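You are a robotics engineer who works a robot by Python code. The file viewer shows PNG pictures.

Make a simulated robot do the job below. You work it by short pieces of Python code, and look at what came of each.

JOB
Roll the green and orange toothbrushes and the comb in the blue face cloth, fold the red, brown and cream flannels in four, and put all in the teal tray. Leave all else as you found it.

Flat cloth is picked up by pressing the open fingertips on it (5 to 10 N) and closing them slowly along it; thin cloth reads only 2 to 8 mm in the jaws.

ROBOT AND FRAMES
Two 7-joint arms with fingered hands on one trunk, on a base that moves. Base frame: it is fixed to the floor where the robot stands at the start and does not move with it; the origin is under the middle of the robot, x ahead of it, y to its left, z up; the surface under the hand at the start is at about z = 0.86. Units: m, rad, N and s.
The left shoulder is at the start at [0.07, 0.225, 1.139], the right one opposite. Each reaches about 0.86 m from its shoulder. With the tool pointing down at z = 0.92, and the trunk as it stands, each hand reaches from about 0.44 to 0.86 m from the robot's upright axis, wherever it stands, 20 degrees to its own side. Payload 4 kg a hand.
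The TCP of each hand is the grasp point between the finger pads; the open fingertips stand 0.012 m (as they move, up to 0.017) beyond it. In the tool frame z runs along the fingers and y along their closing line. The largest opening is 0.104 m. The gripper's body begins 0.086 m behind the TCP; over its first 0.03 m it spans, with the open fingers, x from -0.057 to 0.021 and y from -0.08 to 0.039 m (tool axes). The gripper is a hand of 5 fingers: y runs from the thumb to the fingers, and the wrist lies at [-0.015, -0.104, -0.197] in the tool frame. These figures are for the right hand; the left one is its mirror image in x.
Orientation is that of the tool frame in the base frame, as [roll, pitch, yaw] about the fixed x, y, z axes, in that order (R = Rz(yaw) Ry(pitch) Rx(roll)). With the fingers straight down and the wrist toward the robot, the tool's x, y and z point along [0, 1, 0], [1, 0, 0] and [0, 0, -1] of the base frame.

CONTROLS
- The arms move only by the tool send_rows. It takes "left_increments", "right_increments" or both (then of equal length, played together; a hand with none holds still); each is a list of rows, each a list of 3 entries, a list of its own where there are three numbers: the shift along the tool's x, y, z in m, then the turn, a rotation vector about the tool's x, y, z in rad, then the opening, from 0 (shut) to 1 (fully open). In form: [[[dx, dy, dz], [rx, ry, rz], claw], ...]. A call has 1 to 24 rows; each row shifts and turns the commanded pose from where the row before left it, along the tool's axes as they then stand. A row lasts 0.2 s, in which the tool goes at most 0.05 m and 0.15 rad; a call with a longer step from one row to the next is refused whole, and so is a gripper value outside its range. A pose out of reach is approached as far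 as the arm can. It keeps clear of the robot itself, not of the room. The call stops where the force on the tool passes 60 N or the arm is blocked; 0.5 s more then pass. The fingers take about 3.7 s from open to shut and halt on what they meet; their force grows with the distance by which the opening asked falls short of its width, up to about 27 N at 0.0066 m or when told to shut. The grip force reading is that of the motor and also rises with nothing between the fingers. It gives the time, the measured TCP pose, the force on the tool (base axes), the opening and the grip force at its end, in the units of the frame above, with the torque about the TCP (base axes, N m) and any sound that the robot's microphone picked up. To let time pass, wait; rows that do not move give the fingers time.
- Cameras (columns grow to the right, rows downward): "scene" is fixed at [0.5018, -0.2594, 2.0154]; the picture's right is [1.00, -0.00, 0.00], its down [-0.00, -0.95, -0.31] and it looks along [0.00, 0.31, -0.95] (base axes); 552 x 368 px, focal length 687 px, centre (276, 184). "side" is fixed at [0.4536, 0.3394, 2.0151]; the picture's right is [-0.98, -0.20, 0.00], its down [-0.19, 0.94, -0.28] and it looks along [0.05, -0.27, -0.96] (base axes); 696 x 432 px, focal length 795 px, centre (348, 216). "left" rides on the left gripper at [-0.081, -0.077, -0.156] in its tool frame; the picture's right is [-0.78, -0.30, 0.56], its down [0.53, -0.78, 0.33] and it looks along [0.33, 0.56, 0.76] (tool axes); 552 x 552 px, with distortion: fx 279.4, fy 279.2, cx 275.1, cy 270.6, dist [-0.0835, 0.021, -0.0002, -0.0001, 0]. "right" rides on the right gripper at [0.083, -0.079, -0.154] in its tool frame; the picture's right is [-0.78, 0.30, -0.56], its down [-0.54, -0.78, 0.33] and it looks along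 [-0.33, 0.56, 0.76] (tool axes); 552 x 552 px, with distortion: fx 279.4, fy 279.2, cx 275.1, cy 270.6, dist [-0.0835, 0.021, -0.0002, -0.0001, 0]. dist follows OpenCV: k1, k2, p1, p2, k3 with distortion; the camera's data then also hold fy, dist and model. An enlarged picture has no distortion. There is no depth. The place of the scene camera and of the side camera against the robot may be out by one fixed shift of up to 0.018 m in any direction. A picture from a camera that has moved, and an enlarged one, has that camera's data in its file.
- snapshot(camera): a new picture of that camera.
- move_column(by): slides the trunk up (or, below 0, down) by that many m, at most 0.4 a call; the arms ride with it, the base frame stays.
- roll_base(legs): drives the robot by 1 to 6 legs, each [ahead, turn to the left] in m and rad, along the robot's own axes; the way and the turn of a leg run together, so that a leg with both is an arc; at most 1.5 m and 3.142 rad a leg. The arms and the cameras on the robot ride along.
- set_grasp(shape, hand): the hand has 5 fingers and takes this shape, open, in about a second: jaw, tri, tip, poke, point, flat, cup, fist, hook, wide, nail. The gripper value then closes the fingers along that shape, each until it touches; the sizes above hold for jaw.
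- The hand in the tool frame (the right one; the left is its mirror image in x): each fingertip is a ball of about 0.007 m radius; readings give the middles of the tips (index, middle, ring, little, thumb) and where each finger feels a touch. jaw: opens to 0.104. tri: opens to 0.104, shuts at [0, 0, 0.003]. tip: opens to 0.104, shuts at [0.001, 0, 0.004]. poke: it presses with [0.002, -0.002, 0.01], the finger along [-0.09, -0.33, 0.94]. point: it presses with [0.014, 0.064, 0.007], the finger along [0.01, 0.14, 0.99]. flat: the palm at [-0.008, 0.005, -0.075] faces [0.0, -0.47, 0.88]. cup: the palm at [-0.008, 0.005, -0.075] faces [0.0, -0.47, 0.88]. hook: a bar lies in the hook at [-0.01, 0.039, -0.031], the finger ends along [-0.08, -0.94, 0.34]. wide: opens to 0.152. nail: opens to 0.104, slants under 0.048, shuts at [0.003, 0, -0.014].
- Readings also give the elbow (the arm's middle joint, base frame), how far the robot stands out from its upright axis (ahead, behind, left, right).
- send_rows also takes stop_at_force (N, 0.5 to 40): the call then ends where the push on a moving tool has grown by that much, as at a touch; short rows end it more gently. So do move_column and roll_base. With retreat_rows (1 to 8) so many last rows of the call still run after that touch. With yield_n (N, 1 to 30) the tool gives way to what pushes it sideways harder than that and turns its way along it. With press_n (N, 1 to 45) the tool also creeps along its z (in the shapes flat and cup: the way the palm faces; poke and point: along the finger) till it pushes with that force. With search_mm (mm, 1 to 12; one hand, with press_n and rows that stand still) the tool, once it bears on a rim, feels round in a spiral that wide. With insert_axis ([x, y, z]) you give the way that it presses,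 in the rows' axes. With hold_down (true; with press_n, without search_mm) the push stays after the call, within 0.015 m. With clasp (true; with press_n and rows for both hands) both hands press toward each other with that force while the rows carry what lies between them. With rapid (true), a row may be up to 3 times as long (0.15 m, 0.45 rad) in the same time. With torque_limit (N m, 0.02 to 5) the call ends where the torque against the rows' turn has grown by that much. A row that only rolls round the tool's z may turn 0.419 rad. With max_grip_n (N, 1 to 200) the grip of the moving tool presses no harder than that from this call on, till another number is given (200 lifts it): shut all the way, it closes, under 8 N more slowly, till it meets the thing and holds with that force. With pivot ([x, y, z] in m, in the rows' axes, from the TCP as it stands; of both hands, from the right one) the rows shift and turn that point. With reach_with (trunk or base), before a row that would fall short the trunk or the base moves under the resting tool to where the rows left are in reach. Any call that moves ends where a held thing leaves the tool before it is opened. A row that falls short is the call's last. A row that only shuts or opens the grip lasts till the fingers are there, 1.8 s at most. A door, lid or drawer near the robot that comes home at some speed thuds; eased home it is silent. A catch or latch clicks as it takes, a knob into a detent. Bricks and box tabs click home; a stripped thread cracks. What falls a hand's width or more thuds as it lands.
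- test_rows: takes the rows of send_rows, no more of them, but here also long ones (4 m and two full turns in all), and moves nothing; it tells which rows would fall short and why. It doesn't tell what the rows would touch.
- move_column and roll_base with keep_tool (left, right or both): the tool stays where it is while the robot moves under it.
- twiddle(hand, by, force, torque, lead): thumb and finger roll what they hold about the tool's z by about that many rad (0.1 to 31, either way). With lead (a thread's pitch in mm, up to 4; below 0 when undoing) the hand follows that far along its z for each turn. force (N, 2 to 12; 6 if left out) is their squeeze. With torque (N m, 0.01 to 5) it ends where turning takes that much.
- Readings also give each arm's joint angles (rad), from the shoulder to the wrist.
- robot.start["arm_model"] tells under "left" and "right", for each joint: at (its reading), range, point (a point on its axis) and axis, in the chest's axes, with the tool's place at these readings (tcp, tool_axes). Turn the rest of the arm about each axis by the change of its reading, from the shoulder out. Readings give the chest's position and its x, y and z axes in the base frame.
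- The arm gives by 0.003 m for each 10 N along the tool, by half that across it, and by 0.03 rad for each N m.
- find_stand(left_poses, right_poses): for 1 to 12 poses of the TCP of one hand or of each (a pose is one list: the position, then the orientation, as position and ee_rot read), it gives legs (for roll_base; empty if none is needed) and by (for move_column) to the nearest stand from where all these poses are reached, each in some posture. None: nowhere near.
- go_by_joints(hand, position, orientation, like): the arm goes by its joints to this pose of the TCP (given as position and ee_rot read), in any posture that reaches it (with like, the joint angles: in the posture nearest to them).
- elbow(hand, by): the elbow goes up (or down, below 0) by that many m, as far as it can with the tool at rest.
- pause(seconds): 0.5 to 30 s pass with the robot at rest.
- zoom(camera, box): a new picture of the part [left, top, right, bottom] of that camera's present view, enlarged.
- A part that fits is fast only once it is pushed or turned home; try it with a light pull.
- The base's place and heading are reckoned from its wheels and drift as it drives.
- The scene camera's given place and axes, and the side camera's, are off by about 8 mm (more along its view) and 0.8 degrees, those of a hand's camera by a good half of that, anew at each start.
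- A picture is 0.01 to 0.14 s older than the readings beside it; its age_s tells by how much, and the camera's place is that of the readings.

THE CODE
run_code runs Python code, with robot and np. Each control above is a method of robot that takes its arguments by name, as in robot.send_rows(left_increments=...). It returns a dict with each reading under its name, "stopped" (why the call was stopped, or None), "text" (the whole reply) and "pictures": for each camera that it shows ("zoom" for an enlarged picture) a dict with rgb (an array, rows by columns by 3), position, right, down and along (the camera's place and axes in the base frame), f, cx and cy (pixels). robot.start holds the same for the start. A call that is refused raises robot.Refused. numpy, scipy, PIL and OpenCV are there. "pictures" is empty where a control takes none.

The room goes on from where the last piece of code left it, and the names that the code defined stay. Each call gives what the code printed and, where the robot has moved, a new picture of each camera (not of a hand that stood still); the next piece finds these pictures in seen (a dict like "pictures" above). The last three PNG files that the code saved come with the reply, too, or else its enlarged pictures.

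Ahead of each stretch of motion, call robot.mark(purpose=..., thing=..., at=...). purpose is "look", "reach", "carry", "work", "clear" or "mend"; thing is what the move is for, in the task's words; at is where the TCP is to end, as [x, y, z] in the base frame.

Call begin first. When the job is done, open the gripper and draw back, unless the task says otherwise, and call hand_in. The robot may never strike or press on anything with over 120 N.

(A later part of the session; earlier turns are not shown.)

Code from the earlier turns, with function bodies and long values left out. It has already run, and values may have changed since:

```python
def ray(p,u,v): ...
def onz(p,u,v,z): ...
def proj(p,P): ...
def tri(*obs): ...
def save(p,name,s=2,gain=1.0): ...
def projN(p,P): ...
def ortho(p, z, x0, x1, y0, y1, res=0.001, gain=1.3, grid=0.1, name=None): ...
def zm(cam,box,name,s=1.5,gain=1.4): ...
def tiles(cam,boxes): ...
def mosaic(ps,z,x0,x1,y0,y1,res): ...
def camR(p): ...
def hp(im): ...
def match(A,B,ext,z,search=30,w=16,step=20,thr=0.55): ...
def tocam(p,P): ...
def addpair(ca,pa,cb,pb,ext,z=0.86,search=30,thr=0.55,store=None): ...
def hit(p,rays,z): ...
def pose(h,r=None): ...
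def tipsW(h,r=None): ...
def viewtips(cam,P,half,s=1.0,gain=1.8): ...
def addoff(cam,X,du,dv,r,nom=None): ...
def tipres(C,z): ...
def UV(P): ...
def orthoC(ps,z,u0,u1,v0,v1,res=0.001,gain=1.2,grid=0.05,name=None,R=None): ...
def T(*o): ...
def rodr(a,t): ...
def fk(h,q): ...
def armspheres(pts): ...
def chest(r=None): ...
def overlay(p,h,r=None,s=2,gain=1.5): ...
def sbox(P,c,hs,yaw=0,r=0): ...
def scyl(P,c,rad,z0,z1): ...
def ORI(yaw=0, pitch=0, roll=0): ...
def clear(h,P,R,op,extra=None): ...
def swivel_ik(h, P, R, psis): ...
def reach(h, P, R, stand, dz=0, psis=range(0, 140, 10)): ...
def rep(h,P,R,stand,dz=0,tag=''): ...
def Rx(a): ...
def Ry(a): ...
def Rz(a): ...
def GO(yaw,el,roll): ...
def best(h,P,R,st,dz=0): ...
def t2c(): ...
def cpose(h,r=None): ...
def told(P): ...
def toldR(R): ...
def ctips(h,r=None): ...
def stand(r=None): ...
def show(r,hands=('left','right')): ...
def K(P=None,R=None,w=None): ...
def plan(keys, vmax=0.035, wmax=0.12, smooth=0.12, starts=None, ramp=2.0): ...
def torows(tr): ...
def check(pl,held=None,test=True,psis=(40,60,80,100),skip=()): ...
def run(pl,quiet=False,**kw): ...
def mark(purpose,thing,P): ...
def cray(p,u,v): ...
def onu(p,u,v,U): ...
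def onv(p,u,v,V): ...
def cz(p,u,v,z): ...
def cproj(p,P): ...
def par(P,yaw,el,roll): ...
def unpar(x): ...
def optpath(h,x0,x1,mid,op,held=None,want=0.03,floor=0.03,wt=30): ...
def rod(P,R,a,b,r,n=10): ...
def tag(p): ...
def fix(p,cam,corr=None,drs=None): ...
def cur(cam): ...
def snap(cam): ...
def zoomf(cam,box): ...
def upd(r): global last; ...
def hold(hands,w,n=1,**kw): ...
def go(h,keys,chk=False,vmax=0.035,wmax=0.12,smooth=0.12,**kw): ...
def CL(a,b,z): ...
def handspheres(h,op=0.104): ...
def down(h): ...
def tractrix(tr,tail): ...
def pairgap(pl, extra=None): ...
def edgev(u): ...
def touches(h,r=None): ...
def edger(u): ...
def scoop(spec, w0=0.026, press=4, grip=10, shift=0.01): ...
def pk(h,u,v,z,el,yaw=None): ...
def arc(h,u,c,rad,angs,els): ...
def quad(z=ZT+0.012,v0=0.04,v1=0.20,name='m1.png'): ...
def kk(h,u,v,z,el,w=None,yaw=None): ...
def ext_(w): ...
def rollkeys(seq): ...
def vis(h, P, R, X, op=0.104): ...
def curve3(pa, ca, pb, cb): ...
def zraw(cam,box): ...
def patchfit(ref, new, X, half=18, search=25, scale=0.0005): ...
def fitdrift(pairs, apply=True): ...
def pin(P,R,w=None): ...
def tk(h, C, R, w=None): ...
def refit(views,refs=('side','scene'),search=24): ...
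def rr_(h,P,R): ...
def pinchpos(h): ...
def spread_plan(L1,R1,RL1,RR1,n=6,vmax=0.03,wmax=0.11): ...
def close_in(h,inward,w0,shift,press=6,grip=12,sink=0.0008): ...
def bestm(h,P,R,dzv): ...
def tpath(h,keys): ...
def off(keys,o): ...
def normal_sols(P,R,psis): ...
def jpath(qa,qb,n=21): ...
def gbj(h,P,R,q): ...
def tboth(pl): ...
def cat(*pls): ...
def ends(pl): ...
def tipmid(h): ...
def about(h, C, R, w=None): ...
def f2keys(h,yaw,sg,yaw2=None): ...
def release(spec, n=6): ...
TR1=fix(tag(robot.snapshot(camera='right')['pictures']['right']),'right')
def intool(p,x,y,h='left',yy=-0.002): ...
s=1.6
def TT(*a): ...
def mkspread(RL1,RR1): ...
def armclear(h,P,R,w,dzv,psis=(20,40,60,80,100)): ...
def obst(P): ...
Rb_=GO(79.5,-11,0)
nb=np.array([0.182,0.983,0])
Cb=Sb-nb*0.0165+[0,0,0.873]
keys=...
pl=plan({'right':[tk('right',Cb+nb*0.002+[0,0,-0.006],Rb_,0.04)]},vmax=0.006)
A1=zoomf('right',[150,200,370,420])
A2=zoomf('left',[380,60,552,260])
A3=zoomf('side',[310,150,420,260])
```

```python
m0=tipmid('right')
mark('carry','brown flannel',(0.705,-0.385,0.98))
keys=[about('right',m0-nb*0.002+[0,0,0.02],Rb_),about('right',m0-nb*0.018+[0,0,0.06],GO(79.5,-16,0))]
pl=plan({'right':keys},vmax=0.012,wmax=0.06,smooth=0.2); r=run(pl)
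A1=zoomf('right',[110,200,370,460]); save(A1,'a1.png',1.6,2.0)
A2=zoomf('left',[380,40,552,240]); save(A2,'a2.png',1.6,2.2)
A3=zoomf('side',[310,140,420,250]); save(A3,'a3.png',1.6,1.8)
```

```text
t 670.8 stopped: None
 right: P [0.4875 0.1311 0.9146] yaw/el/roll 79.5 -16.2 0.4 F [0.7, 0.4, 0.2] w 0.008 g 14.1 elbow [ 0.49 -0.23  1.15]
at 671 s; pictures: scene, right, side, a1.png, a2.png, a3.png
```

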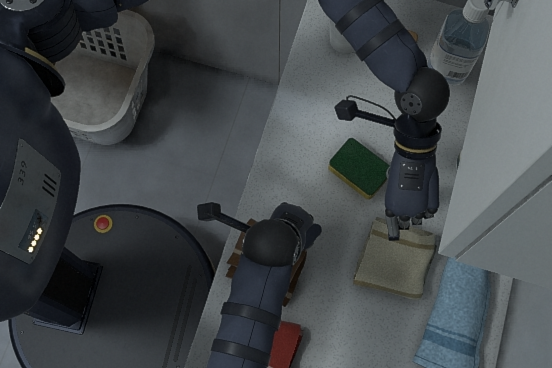

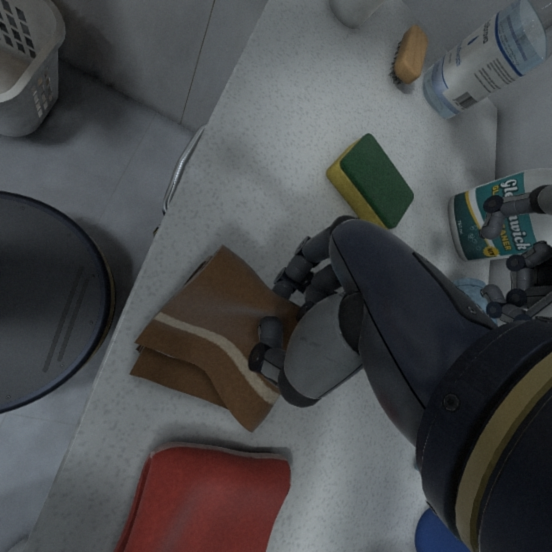

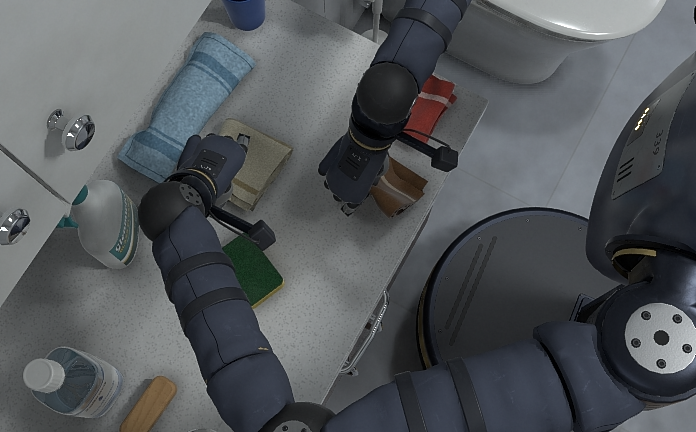

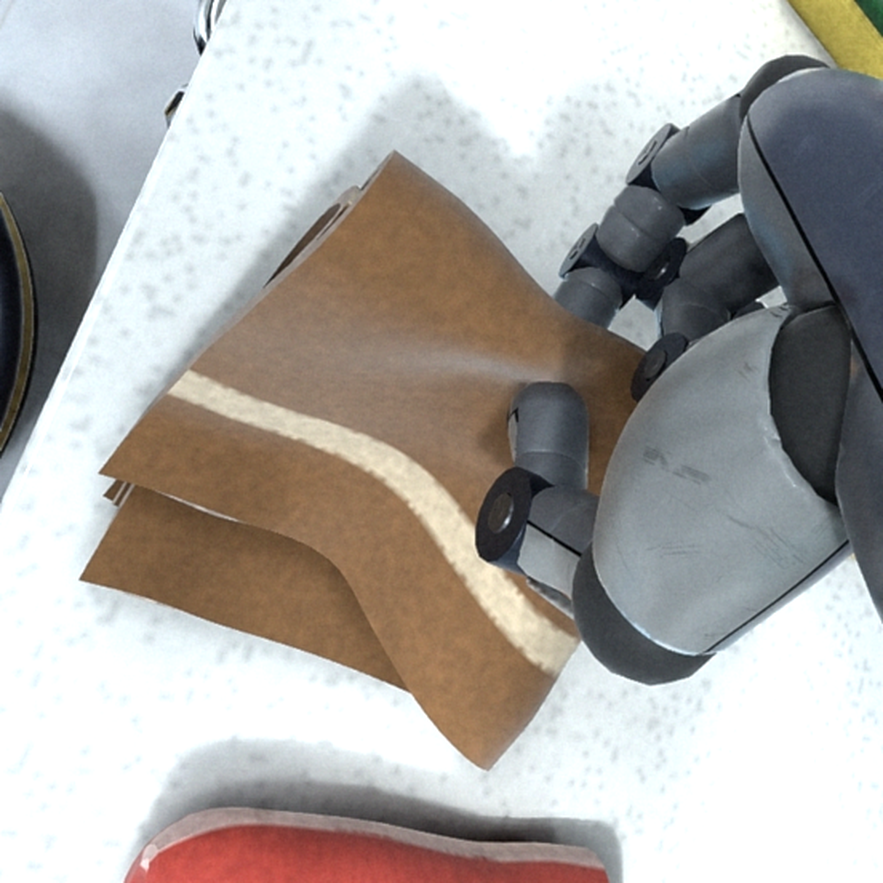

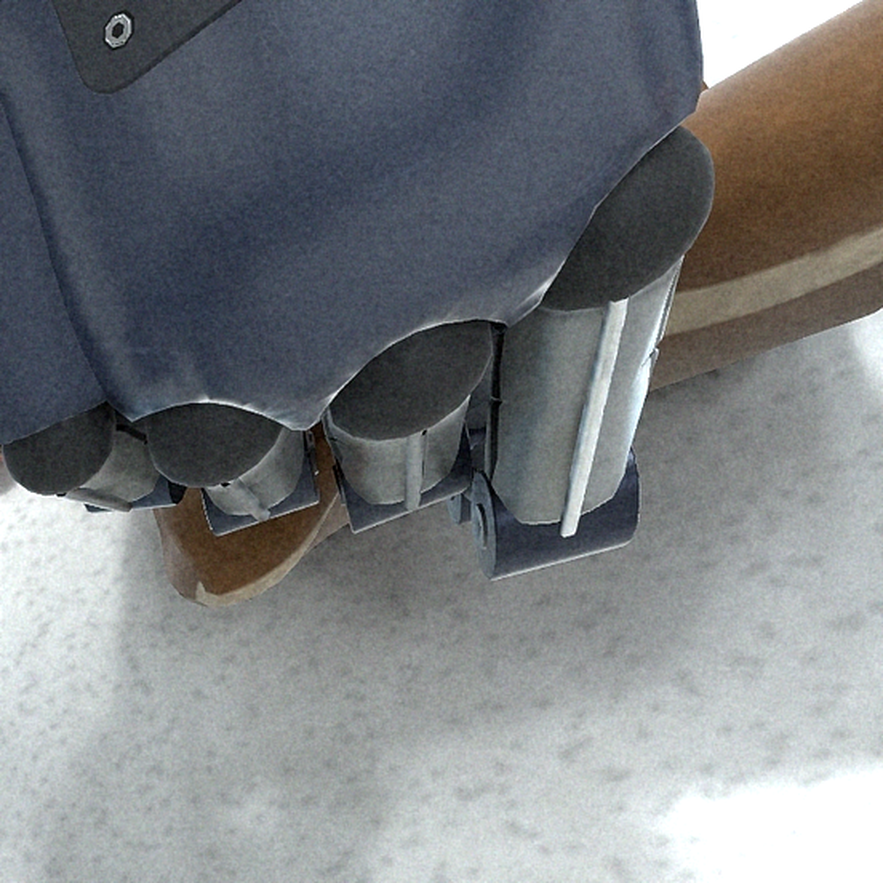

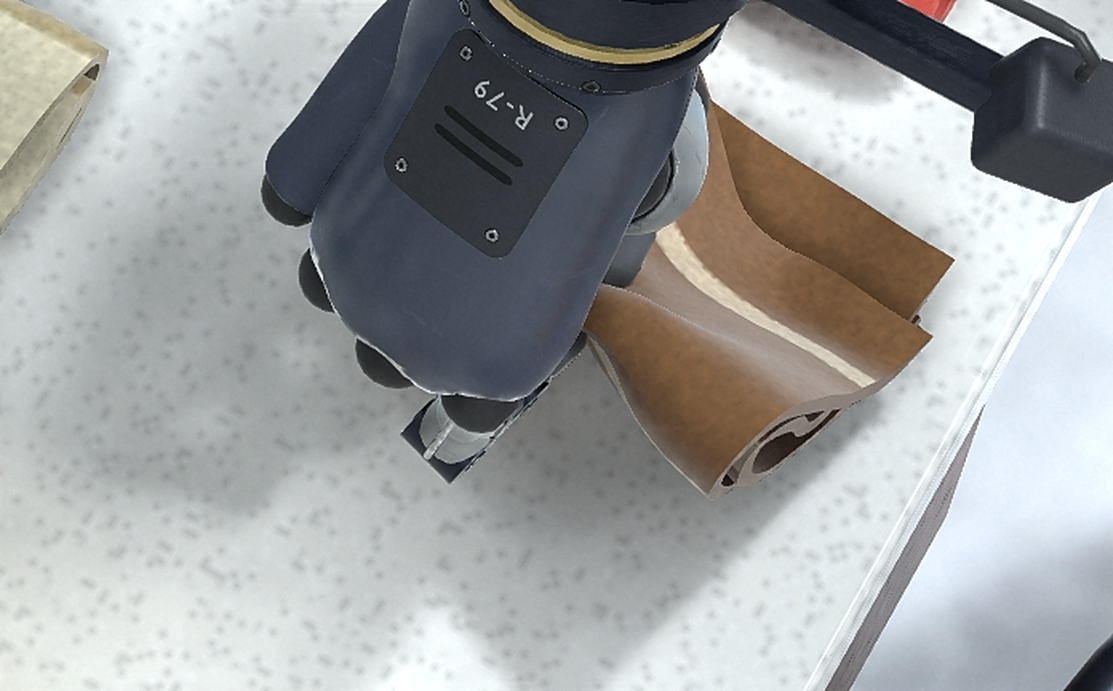

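```python
keys=[about('right',(0.487,0.115,0.975),GO(80,-18,0)),about('right',(0.51,0.085,1.05),GO(82,-18,0))]
pl=plan({'right':keys},vmax=0.018,wmax=0.06,smooth=0.3); r=run(pl)
A1=zoomf('right',[110,200,370,460]); save(A1,'a1.png',1.6,2.0)
A2=fix(tag(robot.snapshot(camera='left')['pictures']['left']),'left'); save(A2,'a2.png',1.6,2.0)
A3=zoomf('side',[330,110,450,230]); save(A3,'a3.png',1.6,1.8)
```

```text
t 673.3 stopped: None
 right: P [0.5125 0.0803 1.0351] yaw/el/roll 81.9 -17.8 -0.1 F [0.0, -0.5, -1.4] w 0.0076 g 14.2 elbow [ 0.5  -0.27  1.21]
at 674 s; pictures: scene, right, side, a1.png, a2.png, a3.png
```

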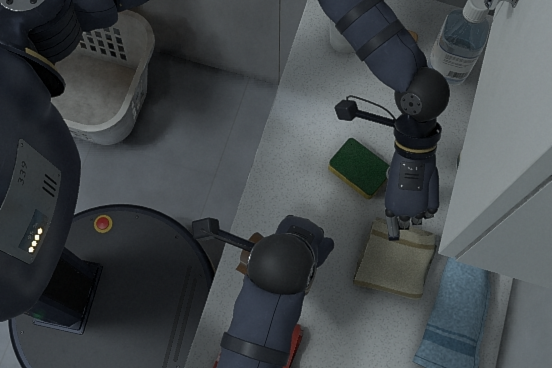

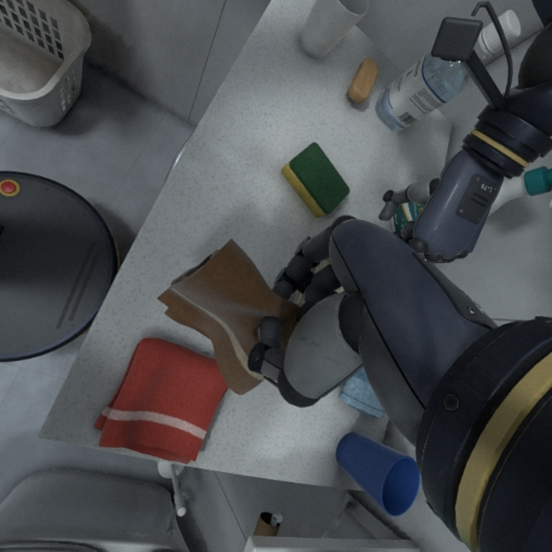

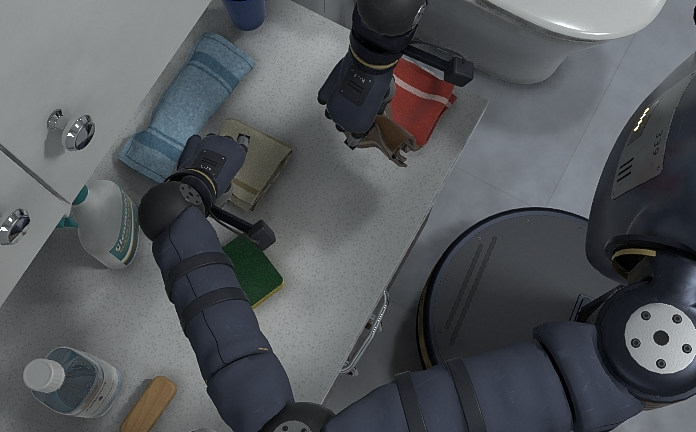

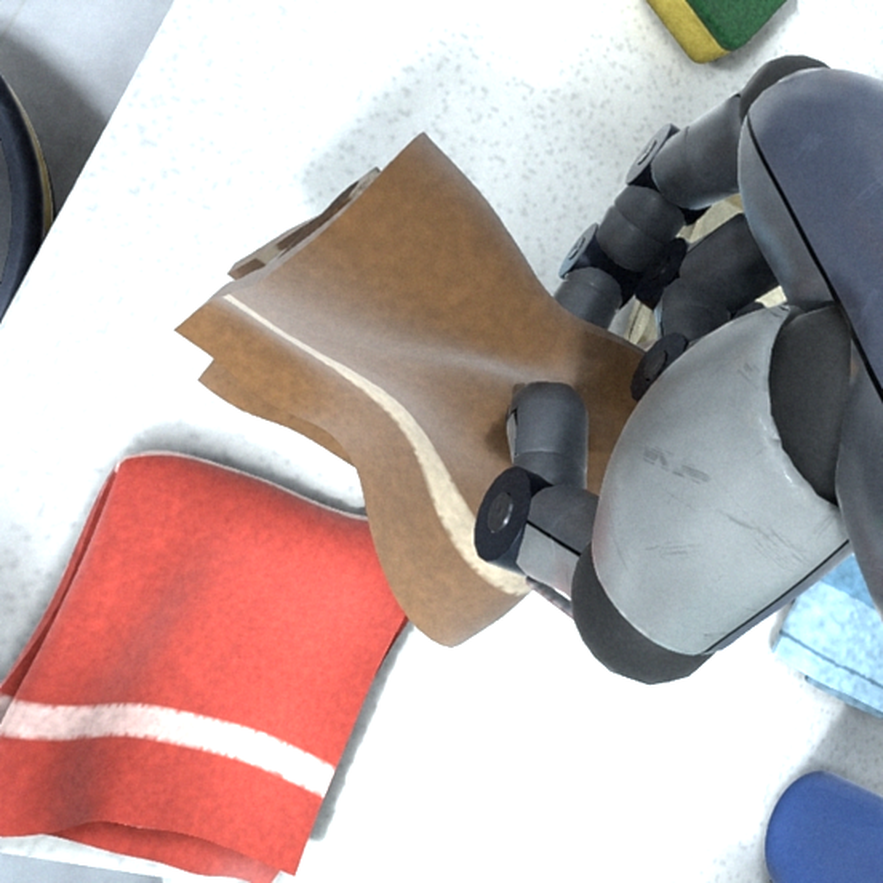

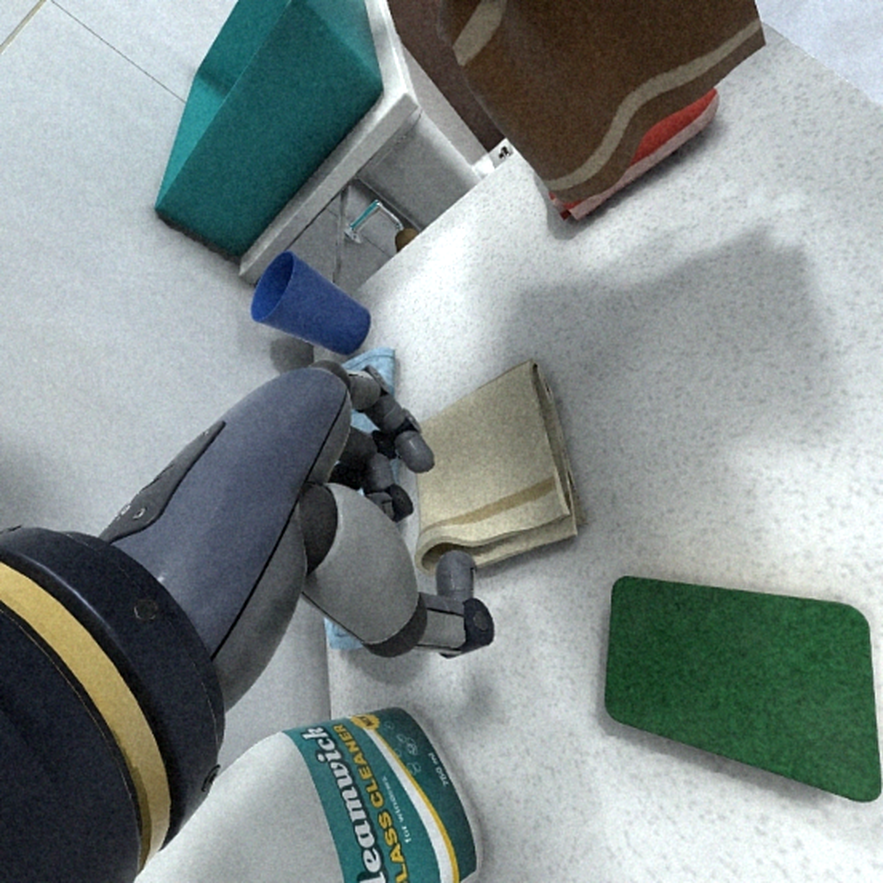

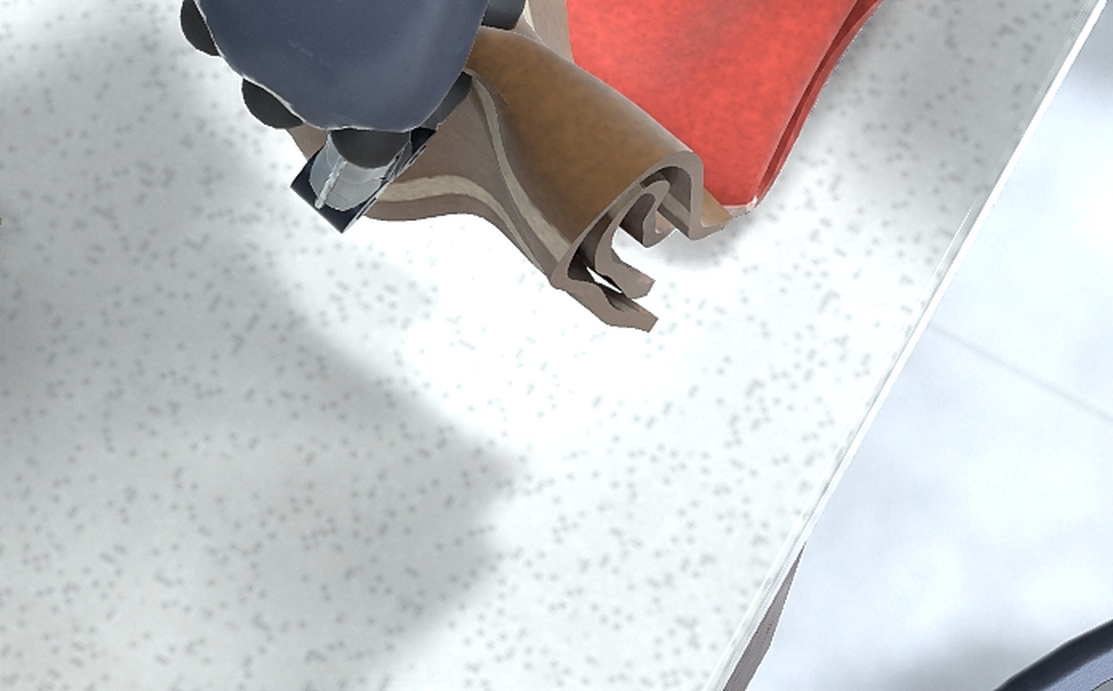

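```python
m=tipmid('right'); print(m)
for nm,a in [('bottom outer near',((A3,655,328),(A2,764,42))),('top outer near',((A3,728,222),(A1,176,330))),('top inner near',((A3,668,238),(A1,199,380))),('spine near',((A3,552,278),(A1,423,133)))]:
    X,e=TT(*a); print(nm,X,(X-m).round(3),e)
o,d=cray(A2,556/s,198/s); d/=np.linalg.norm(d)
for t in (0.24,0.26,0.28,0.30): print('far bottom',(o+d*t-m).round(3))
o,d=cray(A2,665/s,130/s); d/=np.linalg.norm(d)
for t in (0.24,0.26,0.28,0.30): print('mid bottom',(o+d*t-m).round(3))
```

```text
[0.5089 0.085  1.0504]
bottom outer near [0.4517 0.0868 0.9427] [-0.057  0.002 -0.108] [0.0002, 0.0002]
top outer near [0.4448 0.0673 0.979 ] [-0.064 -0.018 -0.071] [0.0003, 0.0003]
top inner near [0.4609 0.0569 0.9218] [-0.048 -0.028 -0.129] [0.0014, 0.0014]
spine near [0.4676 0.1209 1.038 ] [-0.041  0.036 -0.012] [0.0004, 0.0004]
far bottom [ 0.047  0.029 -0.086]
far bottom [ 0.049  0.013 -0.099]
far bottom [ 0.05  -0.002 -0.111]
far bottom [ 0.051 -0.018 -0.124]
mid bottom [-0.003  0.033 -0.088]
mid bottom [-0.007  0.018 -0.101]
mid bottom [-0.01   0.003 -0.113]
mid bottom [-0.013 -0.012 -0.126]
at 674 s; pictures: none, as the robot has not moved
```

```python
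keys=[about('right',(0.565,0.0,1.15),GO(85,-15,0)),about('right',(0.65,-0.12,1.208),GO(88,-12,0)),about('right',(0.708,-0.23,1.20),GO(90,-12,0)),about('right',(0.713,-0.36,1.14),GO(90,-14,0)),about('right',(0.713,-0.445,1.095),GO(90,-18,0))]
held={'right':np.array([[x,y,z,0.012] for x in (-0.045,0,0.052) for y,z in ((0.02,0.03),(0.03,0.085),(0.0,0.10),(-0.025,0.055))])}
pl=plan({'right':keys},vmax=0.03,wmax=0.08,smooth=0.4,ramp=4); check(pl,held=held)
```

```text
right 27 rows; hand {'shelf': (0.017, 27), 't_near': (0.007, 19), 't_left': (0.016, 12), 't_right': (-0.013, 27)} low 0.0672 arm {} joint margin 0.39
  test: every row is in reach
right fingertips at the last pose, as now bent (base frame): [[0.551, -0.631, 1.092], [0.563, -0.633, 1.138], [0.579, -0.639, 1.145], [0.591, -0.641, 1.149], [0.546, -0.65, 1.1]]
at 674 s; pictures: scene, side
```

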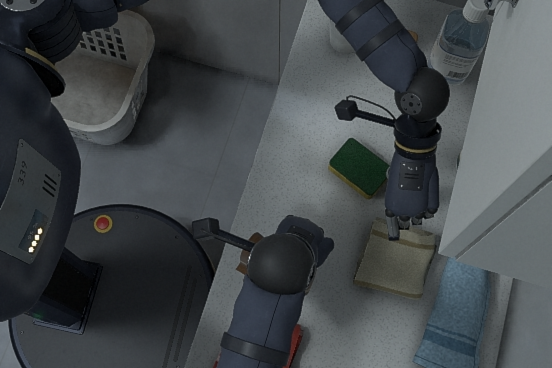

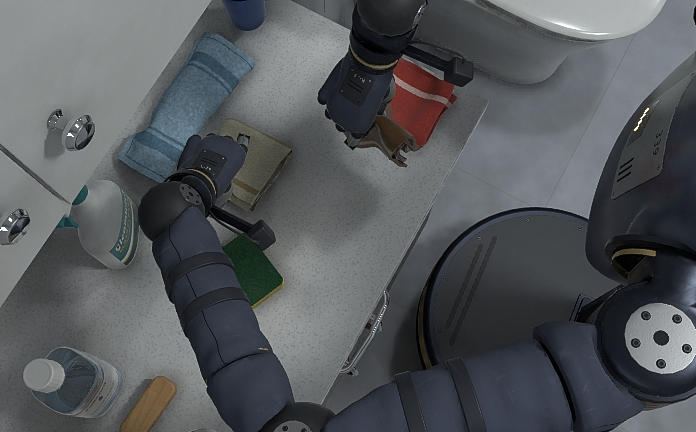

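```python
keys[-1]=about('right',(0.714,-0.432,1.097),GO(90,-18,0)); keys[-2]=about('right',(0.714,-0.35,1.145),GO(90,-14,0)); keys[2]=about('right',(0.712,-0.23,1.202),GO(90,-12,0))
pl=plan({'right':keys},vmax=0.03,wmax=0.08,smooth=0.4,ramp=4)
r=run(pl)
U1=fix(tag(robot.snapshot(camera='right')['pictures']['right']),'right'); save(U1,'a1.png',1.6,1.6)
U2=zoomf('left',[80,0,280,200]); save(U2,'a2.png',1.6,1.8)
```

```text
t 680.8 stopped: None
 right: P [ 0.7204 -0.4354  1.0825] yaw/el/roll 90.0 -18.0 -0.0 F [0.5, -0.2, -0.9] w 0.0076 g 14.1 elbow [ 0.43 -0.41  1.26]
at 682 s; pictures: scene, right, side, a1.png, a2.png
```

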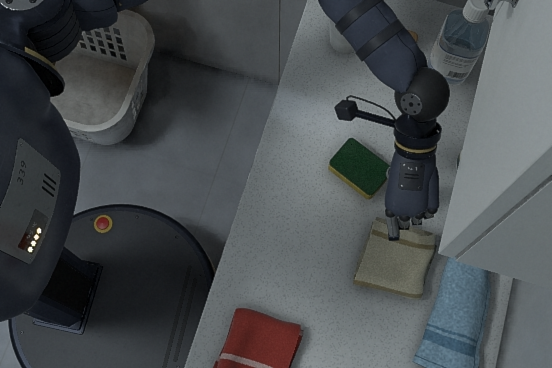

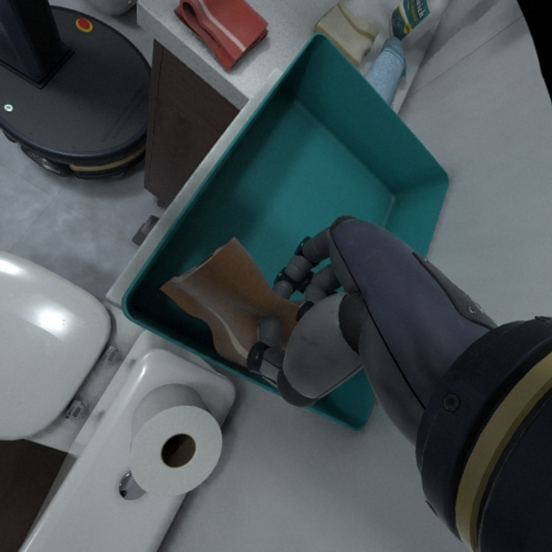

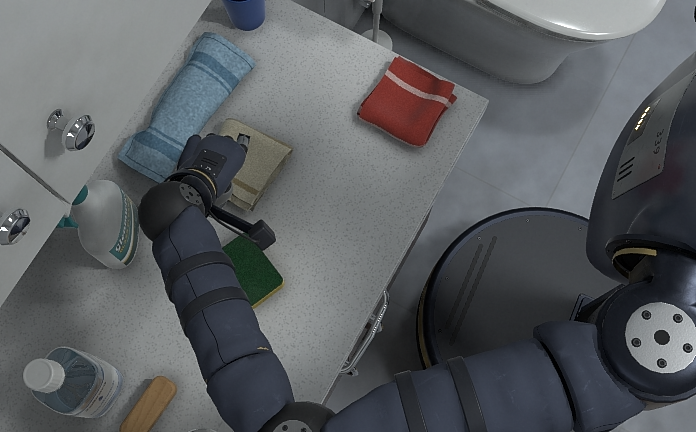

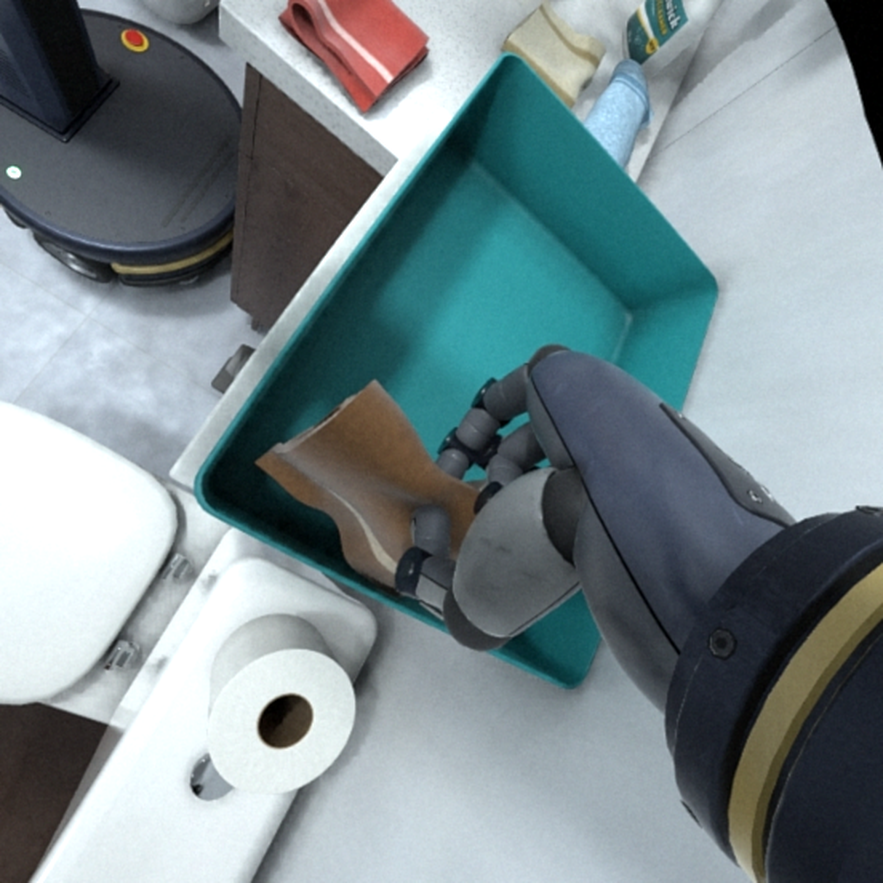

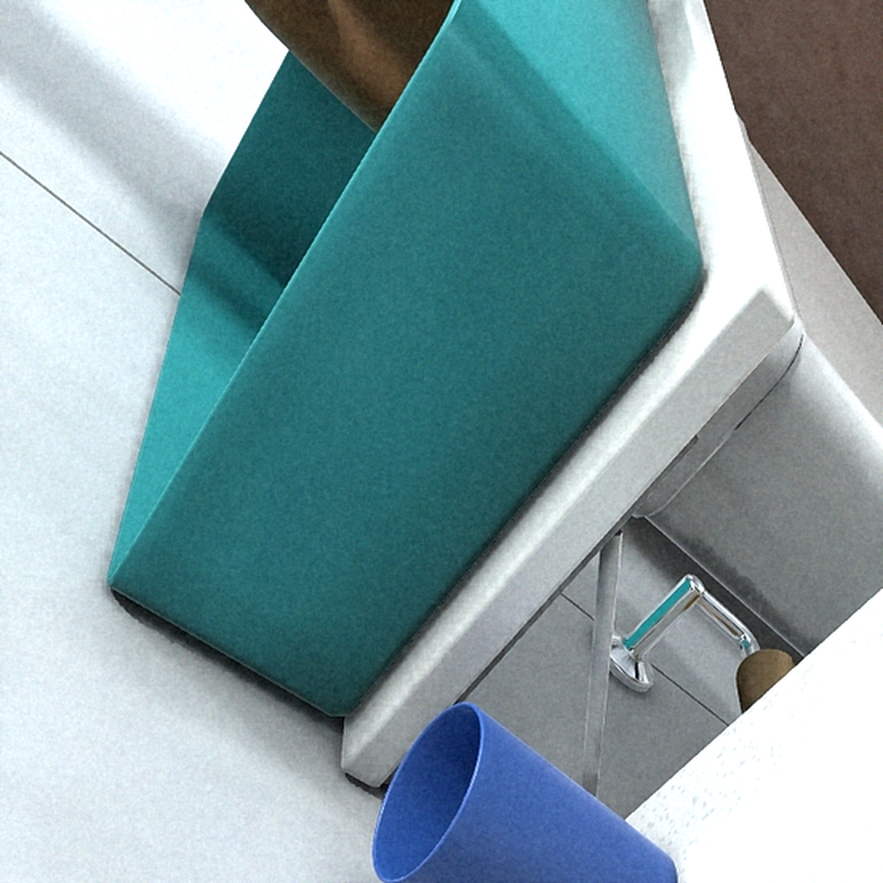

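```python
for nm,q in [('NL',(508,52)),('FL',(719,286)),('FR',(575,690)),('NR',(193,492)),('right rim',(300,565)),('right rim2',(520,667)),('near rim',(300,332)),('near rim2',(430,152)),('left rim',(620,168)),('far rim',(690,392))]:
    print(nm,cz(U1,q[0]/s,q[1]/s,1.055).round(4))
print('floor NL',cz(U1,473/s,160/s,0.962).round(4),'floor FL',cz(U1,632/s,314/s,0.962).round(4))
print(TT((U1,510,55),(TR1,427,178)),TT((U1,717,287),(TR1,513,36)),TT((U1,632,314),(TR1,510,146)))
print(tipmid('right'))
U3=zoomf('right',[110,200,370,460]); save(U3,'a1.png',1.6,2.2)
```

```text
NL [ 0.6363 -0.1481  1.055 ]
FL [ 0.8761 -0.147   1.055 ]
FR [ 0.8728 -0.4759  1.055 ]
NR [ 0.6373 -0.4733  1.055 ]
right rim [ 0.6918 -0.4795  1.055 ]
right rim2 [ 0.8274 -0.4773  1.055 ]
near rim [ 0.6362 -0.3896  1.055 ]
near rim2 [ 0.6355 -0.2576  1.055 ]
left rim [ 0.7462 -0.1441  1.055 ]
far rim [ 0.8807 -0.2526  1.055 ]
floor NL [ 0.6634 -0.1404  0.962 ] floor FL [ 0.8761 -0.14    0.962 ]
(array([ 0.6386, -0.15  ,  1.0566]), [0.0006, 0.0006]) (array([ 0.8756, -0.1481,  1.054 ]), [0.0002, 0.0002]) (array([ 0.8667, -0.1532,  0.9715]), [0.0022, 0.0022])
[ 0.7164 -0.4314  1.0975]
at 682 s; pictures: a1.png
```

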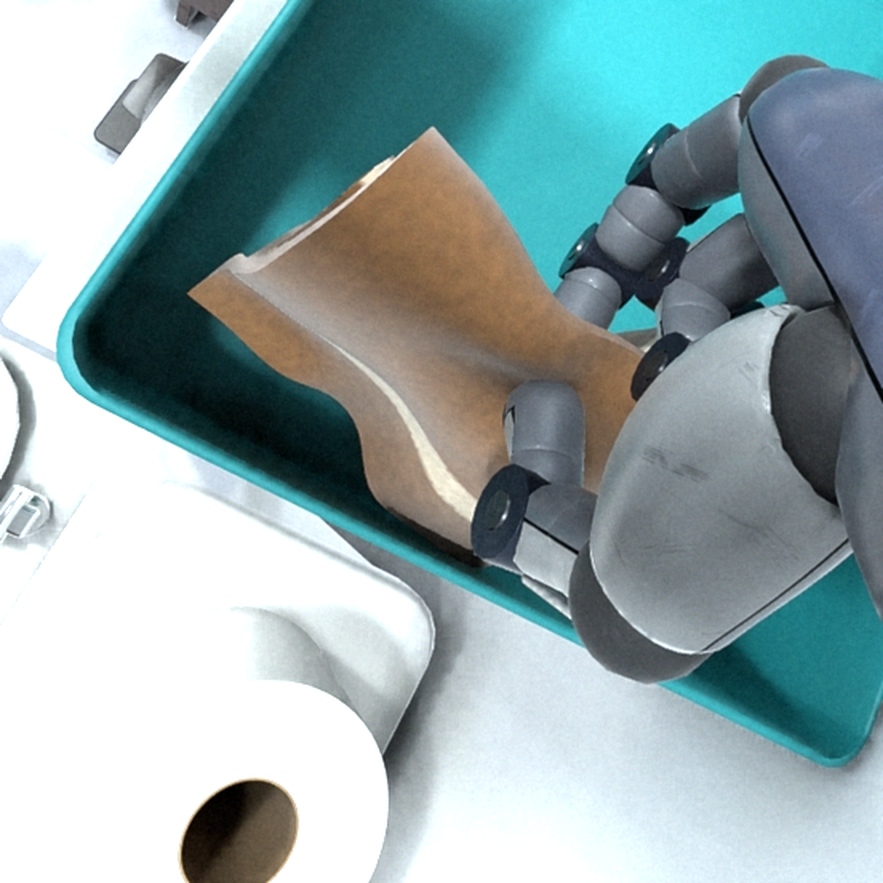

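```python
TU0,TU1,TV0,TV1=0.636,0.878,-0.479,-0.145
keys=[about('right',(0.715,-0.435,1.076),GO(90,-26,0)),about('right',(0.713,-0.412,1.042),GO(90,-30,0)),about('right',(0.711,-0.383,1.006),GO(90,-25,0)),about('right',(0.710,-0.368,0.985),GO(90,-15,0))]
pl=plan({'right':keys},vmax=0.012,wmax=0.06,smooth=0.3); check(pl)
r=run(pl)
U4=zoomf('right',[90,170,390,470]); save(U4,'a1.png',1.6,2.4)
```

```text
right 15 rows; hand {'shelf': (0.019, 15), 't_right': (0.026, 6)} low 0.1140 arm {} joint margin 0.40
  test: every row is in reach
right fingertips at the last pose, as now bent (base frame): [[0.569, -0.557, 0.981], [0.58, -0.561, 1.028], [0.596, -0.567, 1.034], [0.608, -0.569, 1.039], [0.564, -0.576, 0.989]]
t 684.9 stopped: None
 right: P [ 0.7134 -0.3718  0.971 ] yaw/el/roll 89.9 -15.4 -0.1 F [0.8, -1.3, 2.0] w 0.0076 g 14.5 elbow [ 0.42 -0.42  1.2 ]
at 685 s; pictures: scene, right, side, a1.png
```

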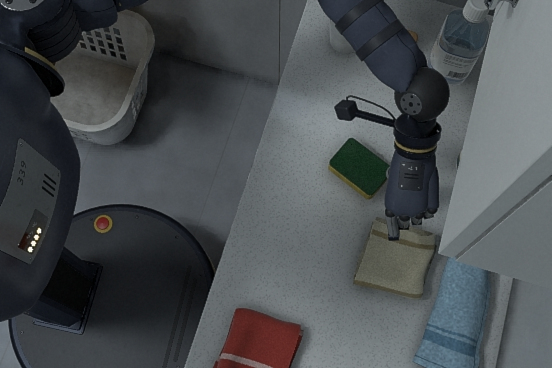

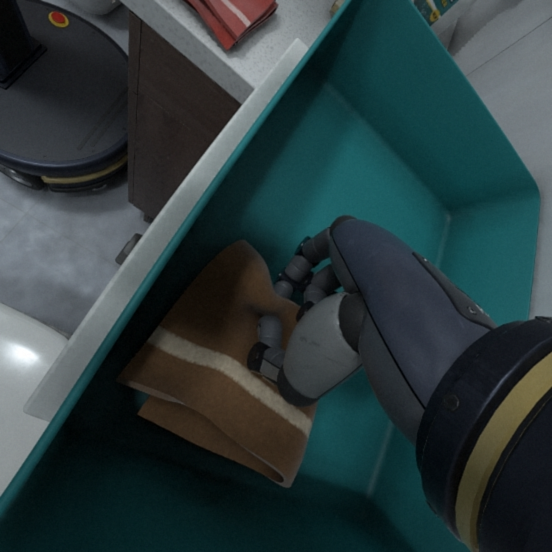

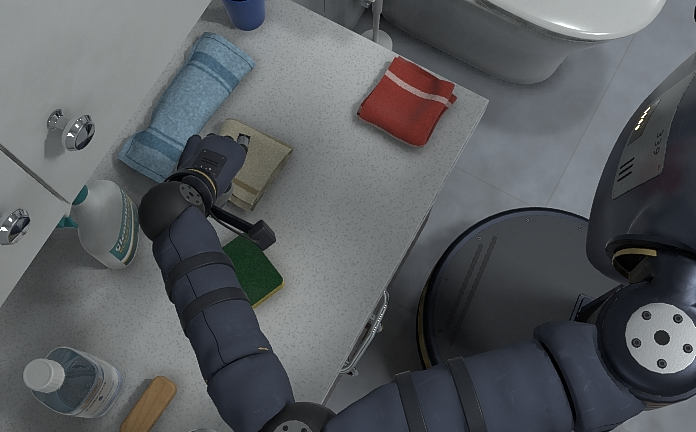

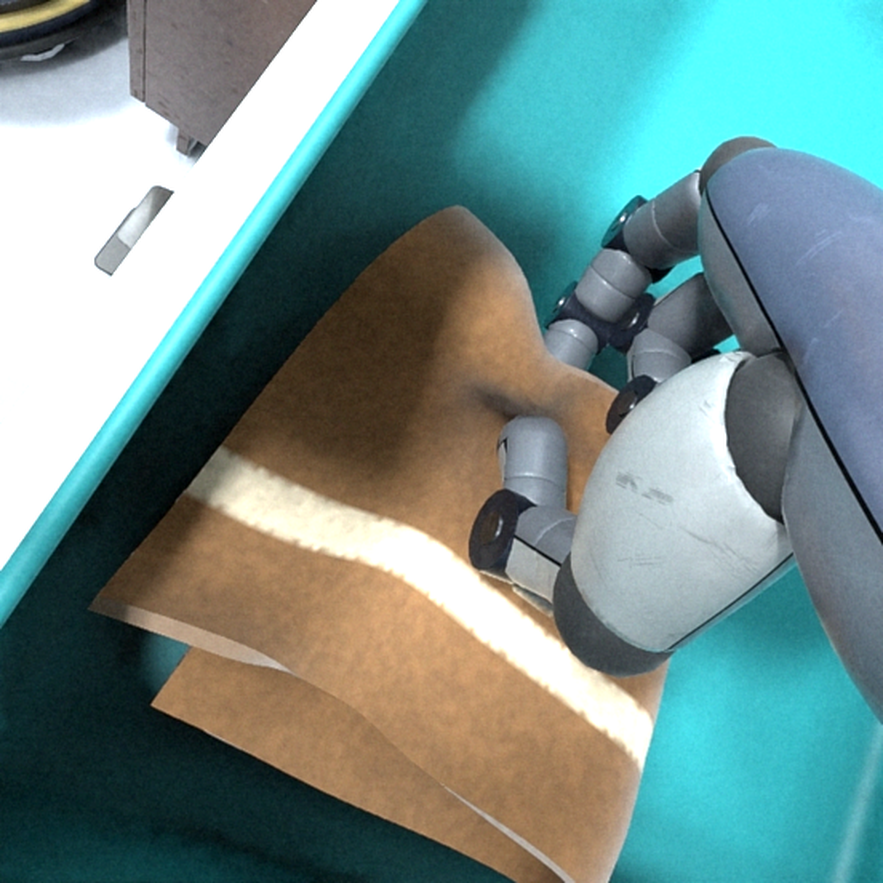

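```python
print(cz(U4,150/s,706/s,0.98).round(3),cz(U4,90/s,608/s,0.995).round(3),cz(U4,458/s,205/s,0.975).round(3))
P,R=cpose('right')
pl=release({'right':(np.array([0,1.0,0]),0.044,0.002)}); e=ends(pl); PR=pl['right'][-1][0]
pl2=plan({'right':[K(PR+[0,0.008,0.02],R,0.044),K(PR+[0,0.03,0.10],GO(90,-10,0),0.04)]},vmax=0.018,wmax=0.06,starts=e)
full=cat(pl,pl2); check(full)
mark('clear','brown flannel',pl2['right'][-1][0])
r=run(full)
U5=zoomf('right',[90,200,390,500]); save(U5,'a1.png',1.6,2.4)
```

```text
[ 0.668 -0.452  0.98 ] [ 0.649 -0.438  0.995] [ 0.671 -0.333  0.975]
right 16 rows; hand {'shelf': (0.011, 3)} low 0.1068 arm {} joint margin 0.58
  test: every row is in reach
right fingertips at the last pose, as now bent (base frame): [[0.583, -0.51, 1.08], [0.593, -0.518, 1.127], [0.609, -0.524, 1.133], [0.621, -0.527, 1.138], [0.578, -0.529, 1.086]]
t 688.5 stopped: None
 right: P [ 0.713  -0.321   1.0683] yaw/el/roll 90.1 -9.8 0.0 F [1.1, -0.3, -1.0] w 0.0407 g 0.1 elbow [ 0.42 -0.42  1.23]
at 689 s; pictures: scene, right, side, a1.png
```

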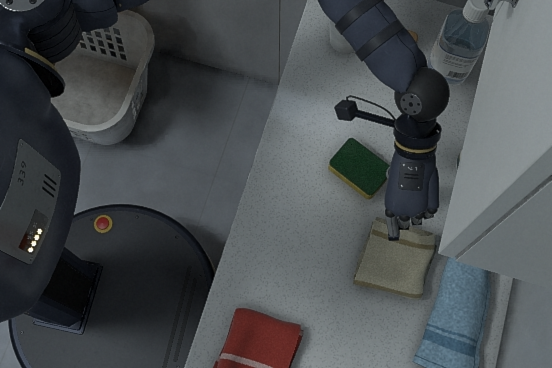

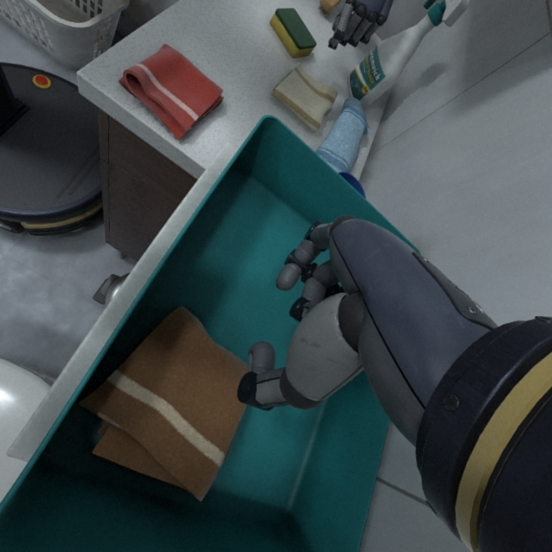

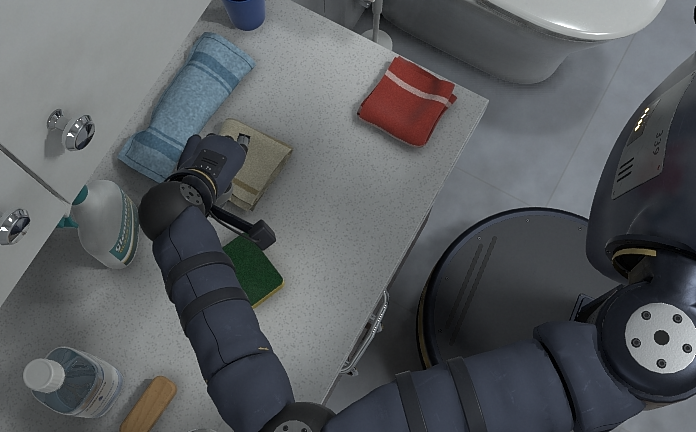

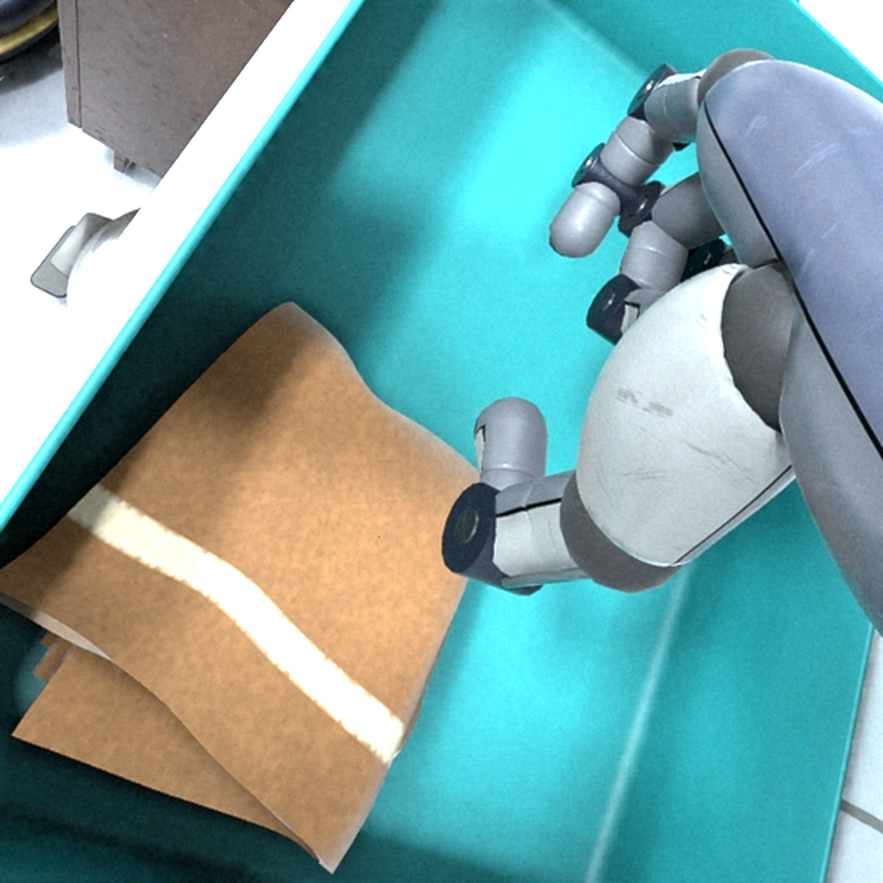

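```python
U6=zoomf('right',[60,290,270,500]); save(U6,'a1.png',1.6,2.6)
for nm,q,z in [('bottom corner',(35,675),0.964),('inner top',(13,738),0.98),('spine near',(290,302),0.975),('spine mid',(385,402),0.975),('spine far',(475,470),0.975),('far end',(333,872),0.99)]: print(nm,cz(U5,q[0]/s,q[1]/s,z).round(3))
R2_=zoomf('side',[345,45,470,160]); save(R2_,'a2.png',1.6,1.6)
R3_=zoomf('left',[320,0,470,150]); save(R3_,'a3.png',1.6,1.8)
```

```text
bottom corner [ 0.667 -0.444  0.964]
inner top [ 0.669 -0.453  0.98 ]
spine near [ 0.673 -0.323  0.975]
spine mid [ 0.718 -0.337  0.975]
spine far [ 0.76  -0.343  0.975]
far end [ 0.763 -0.458  0.99 ]
at 689 s; pictures: a1.png, a2.png, a3.png
```

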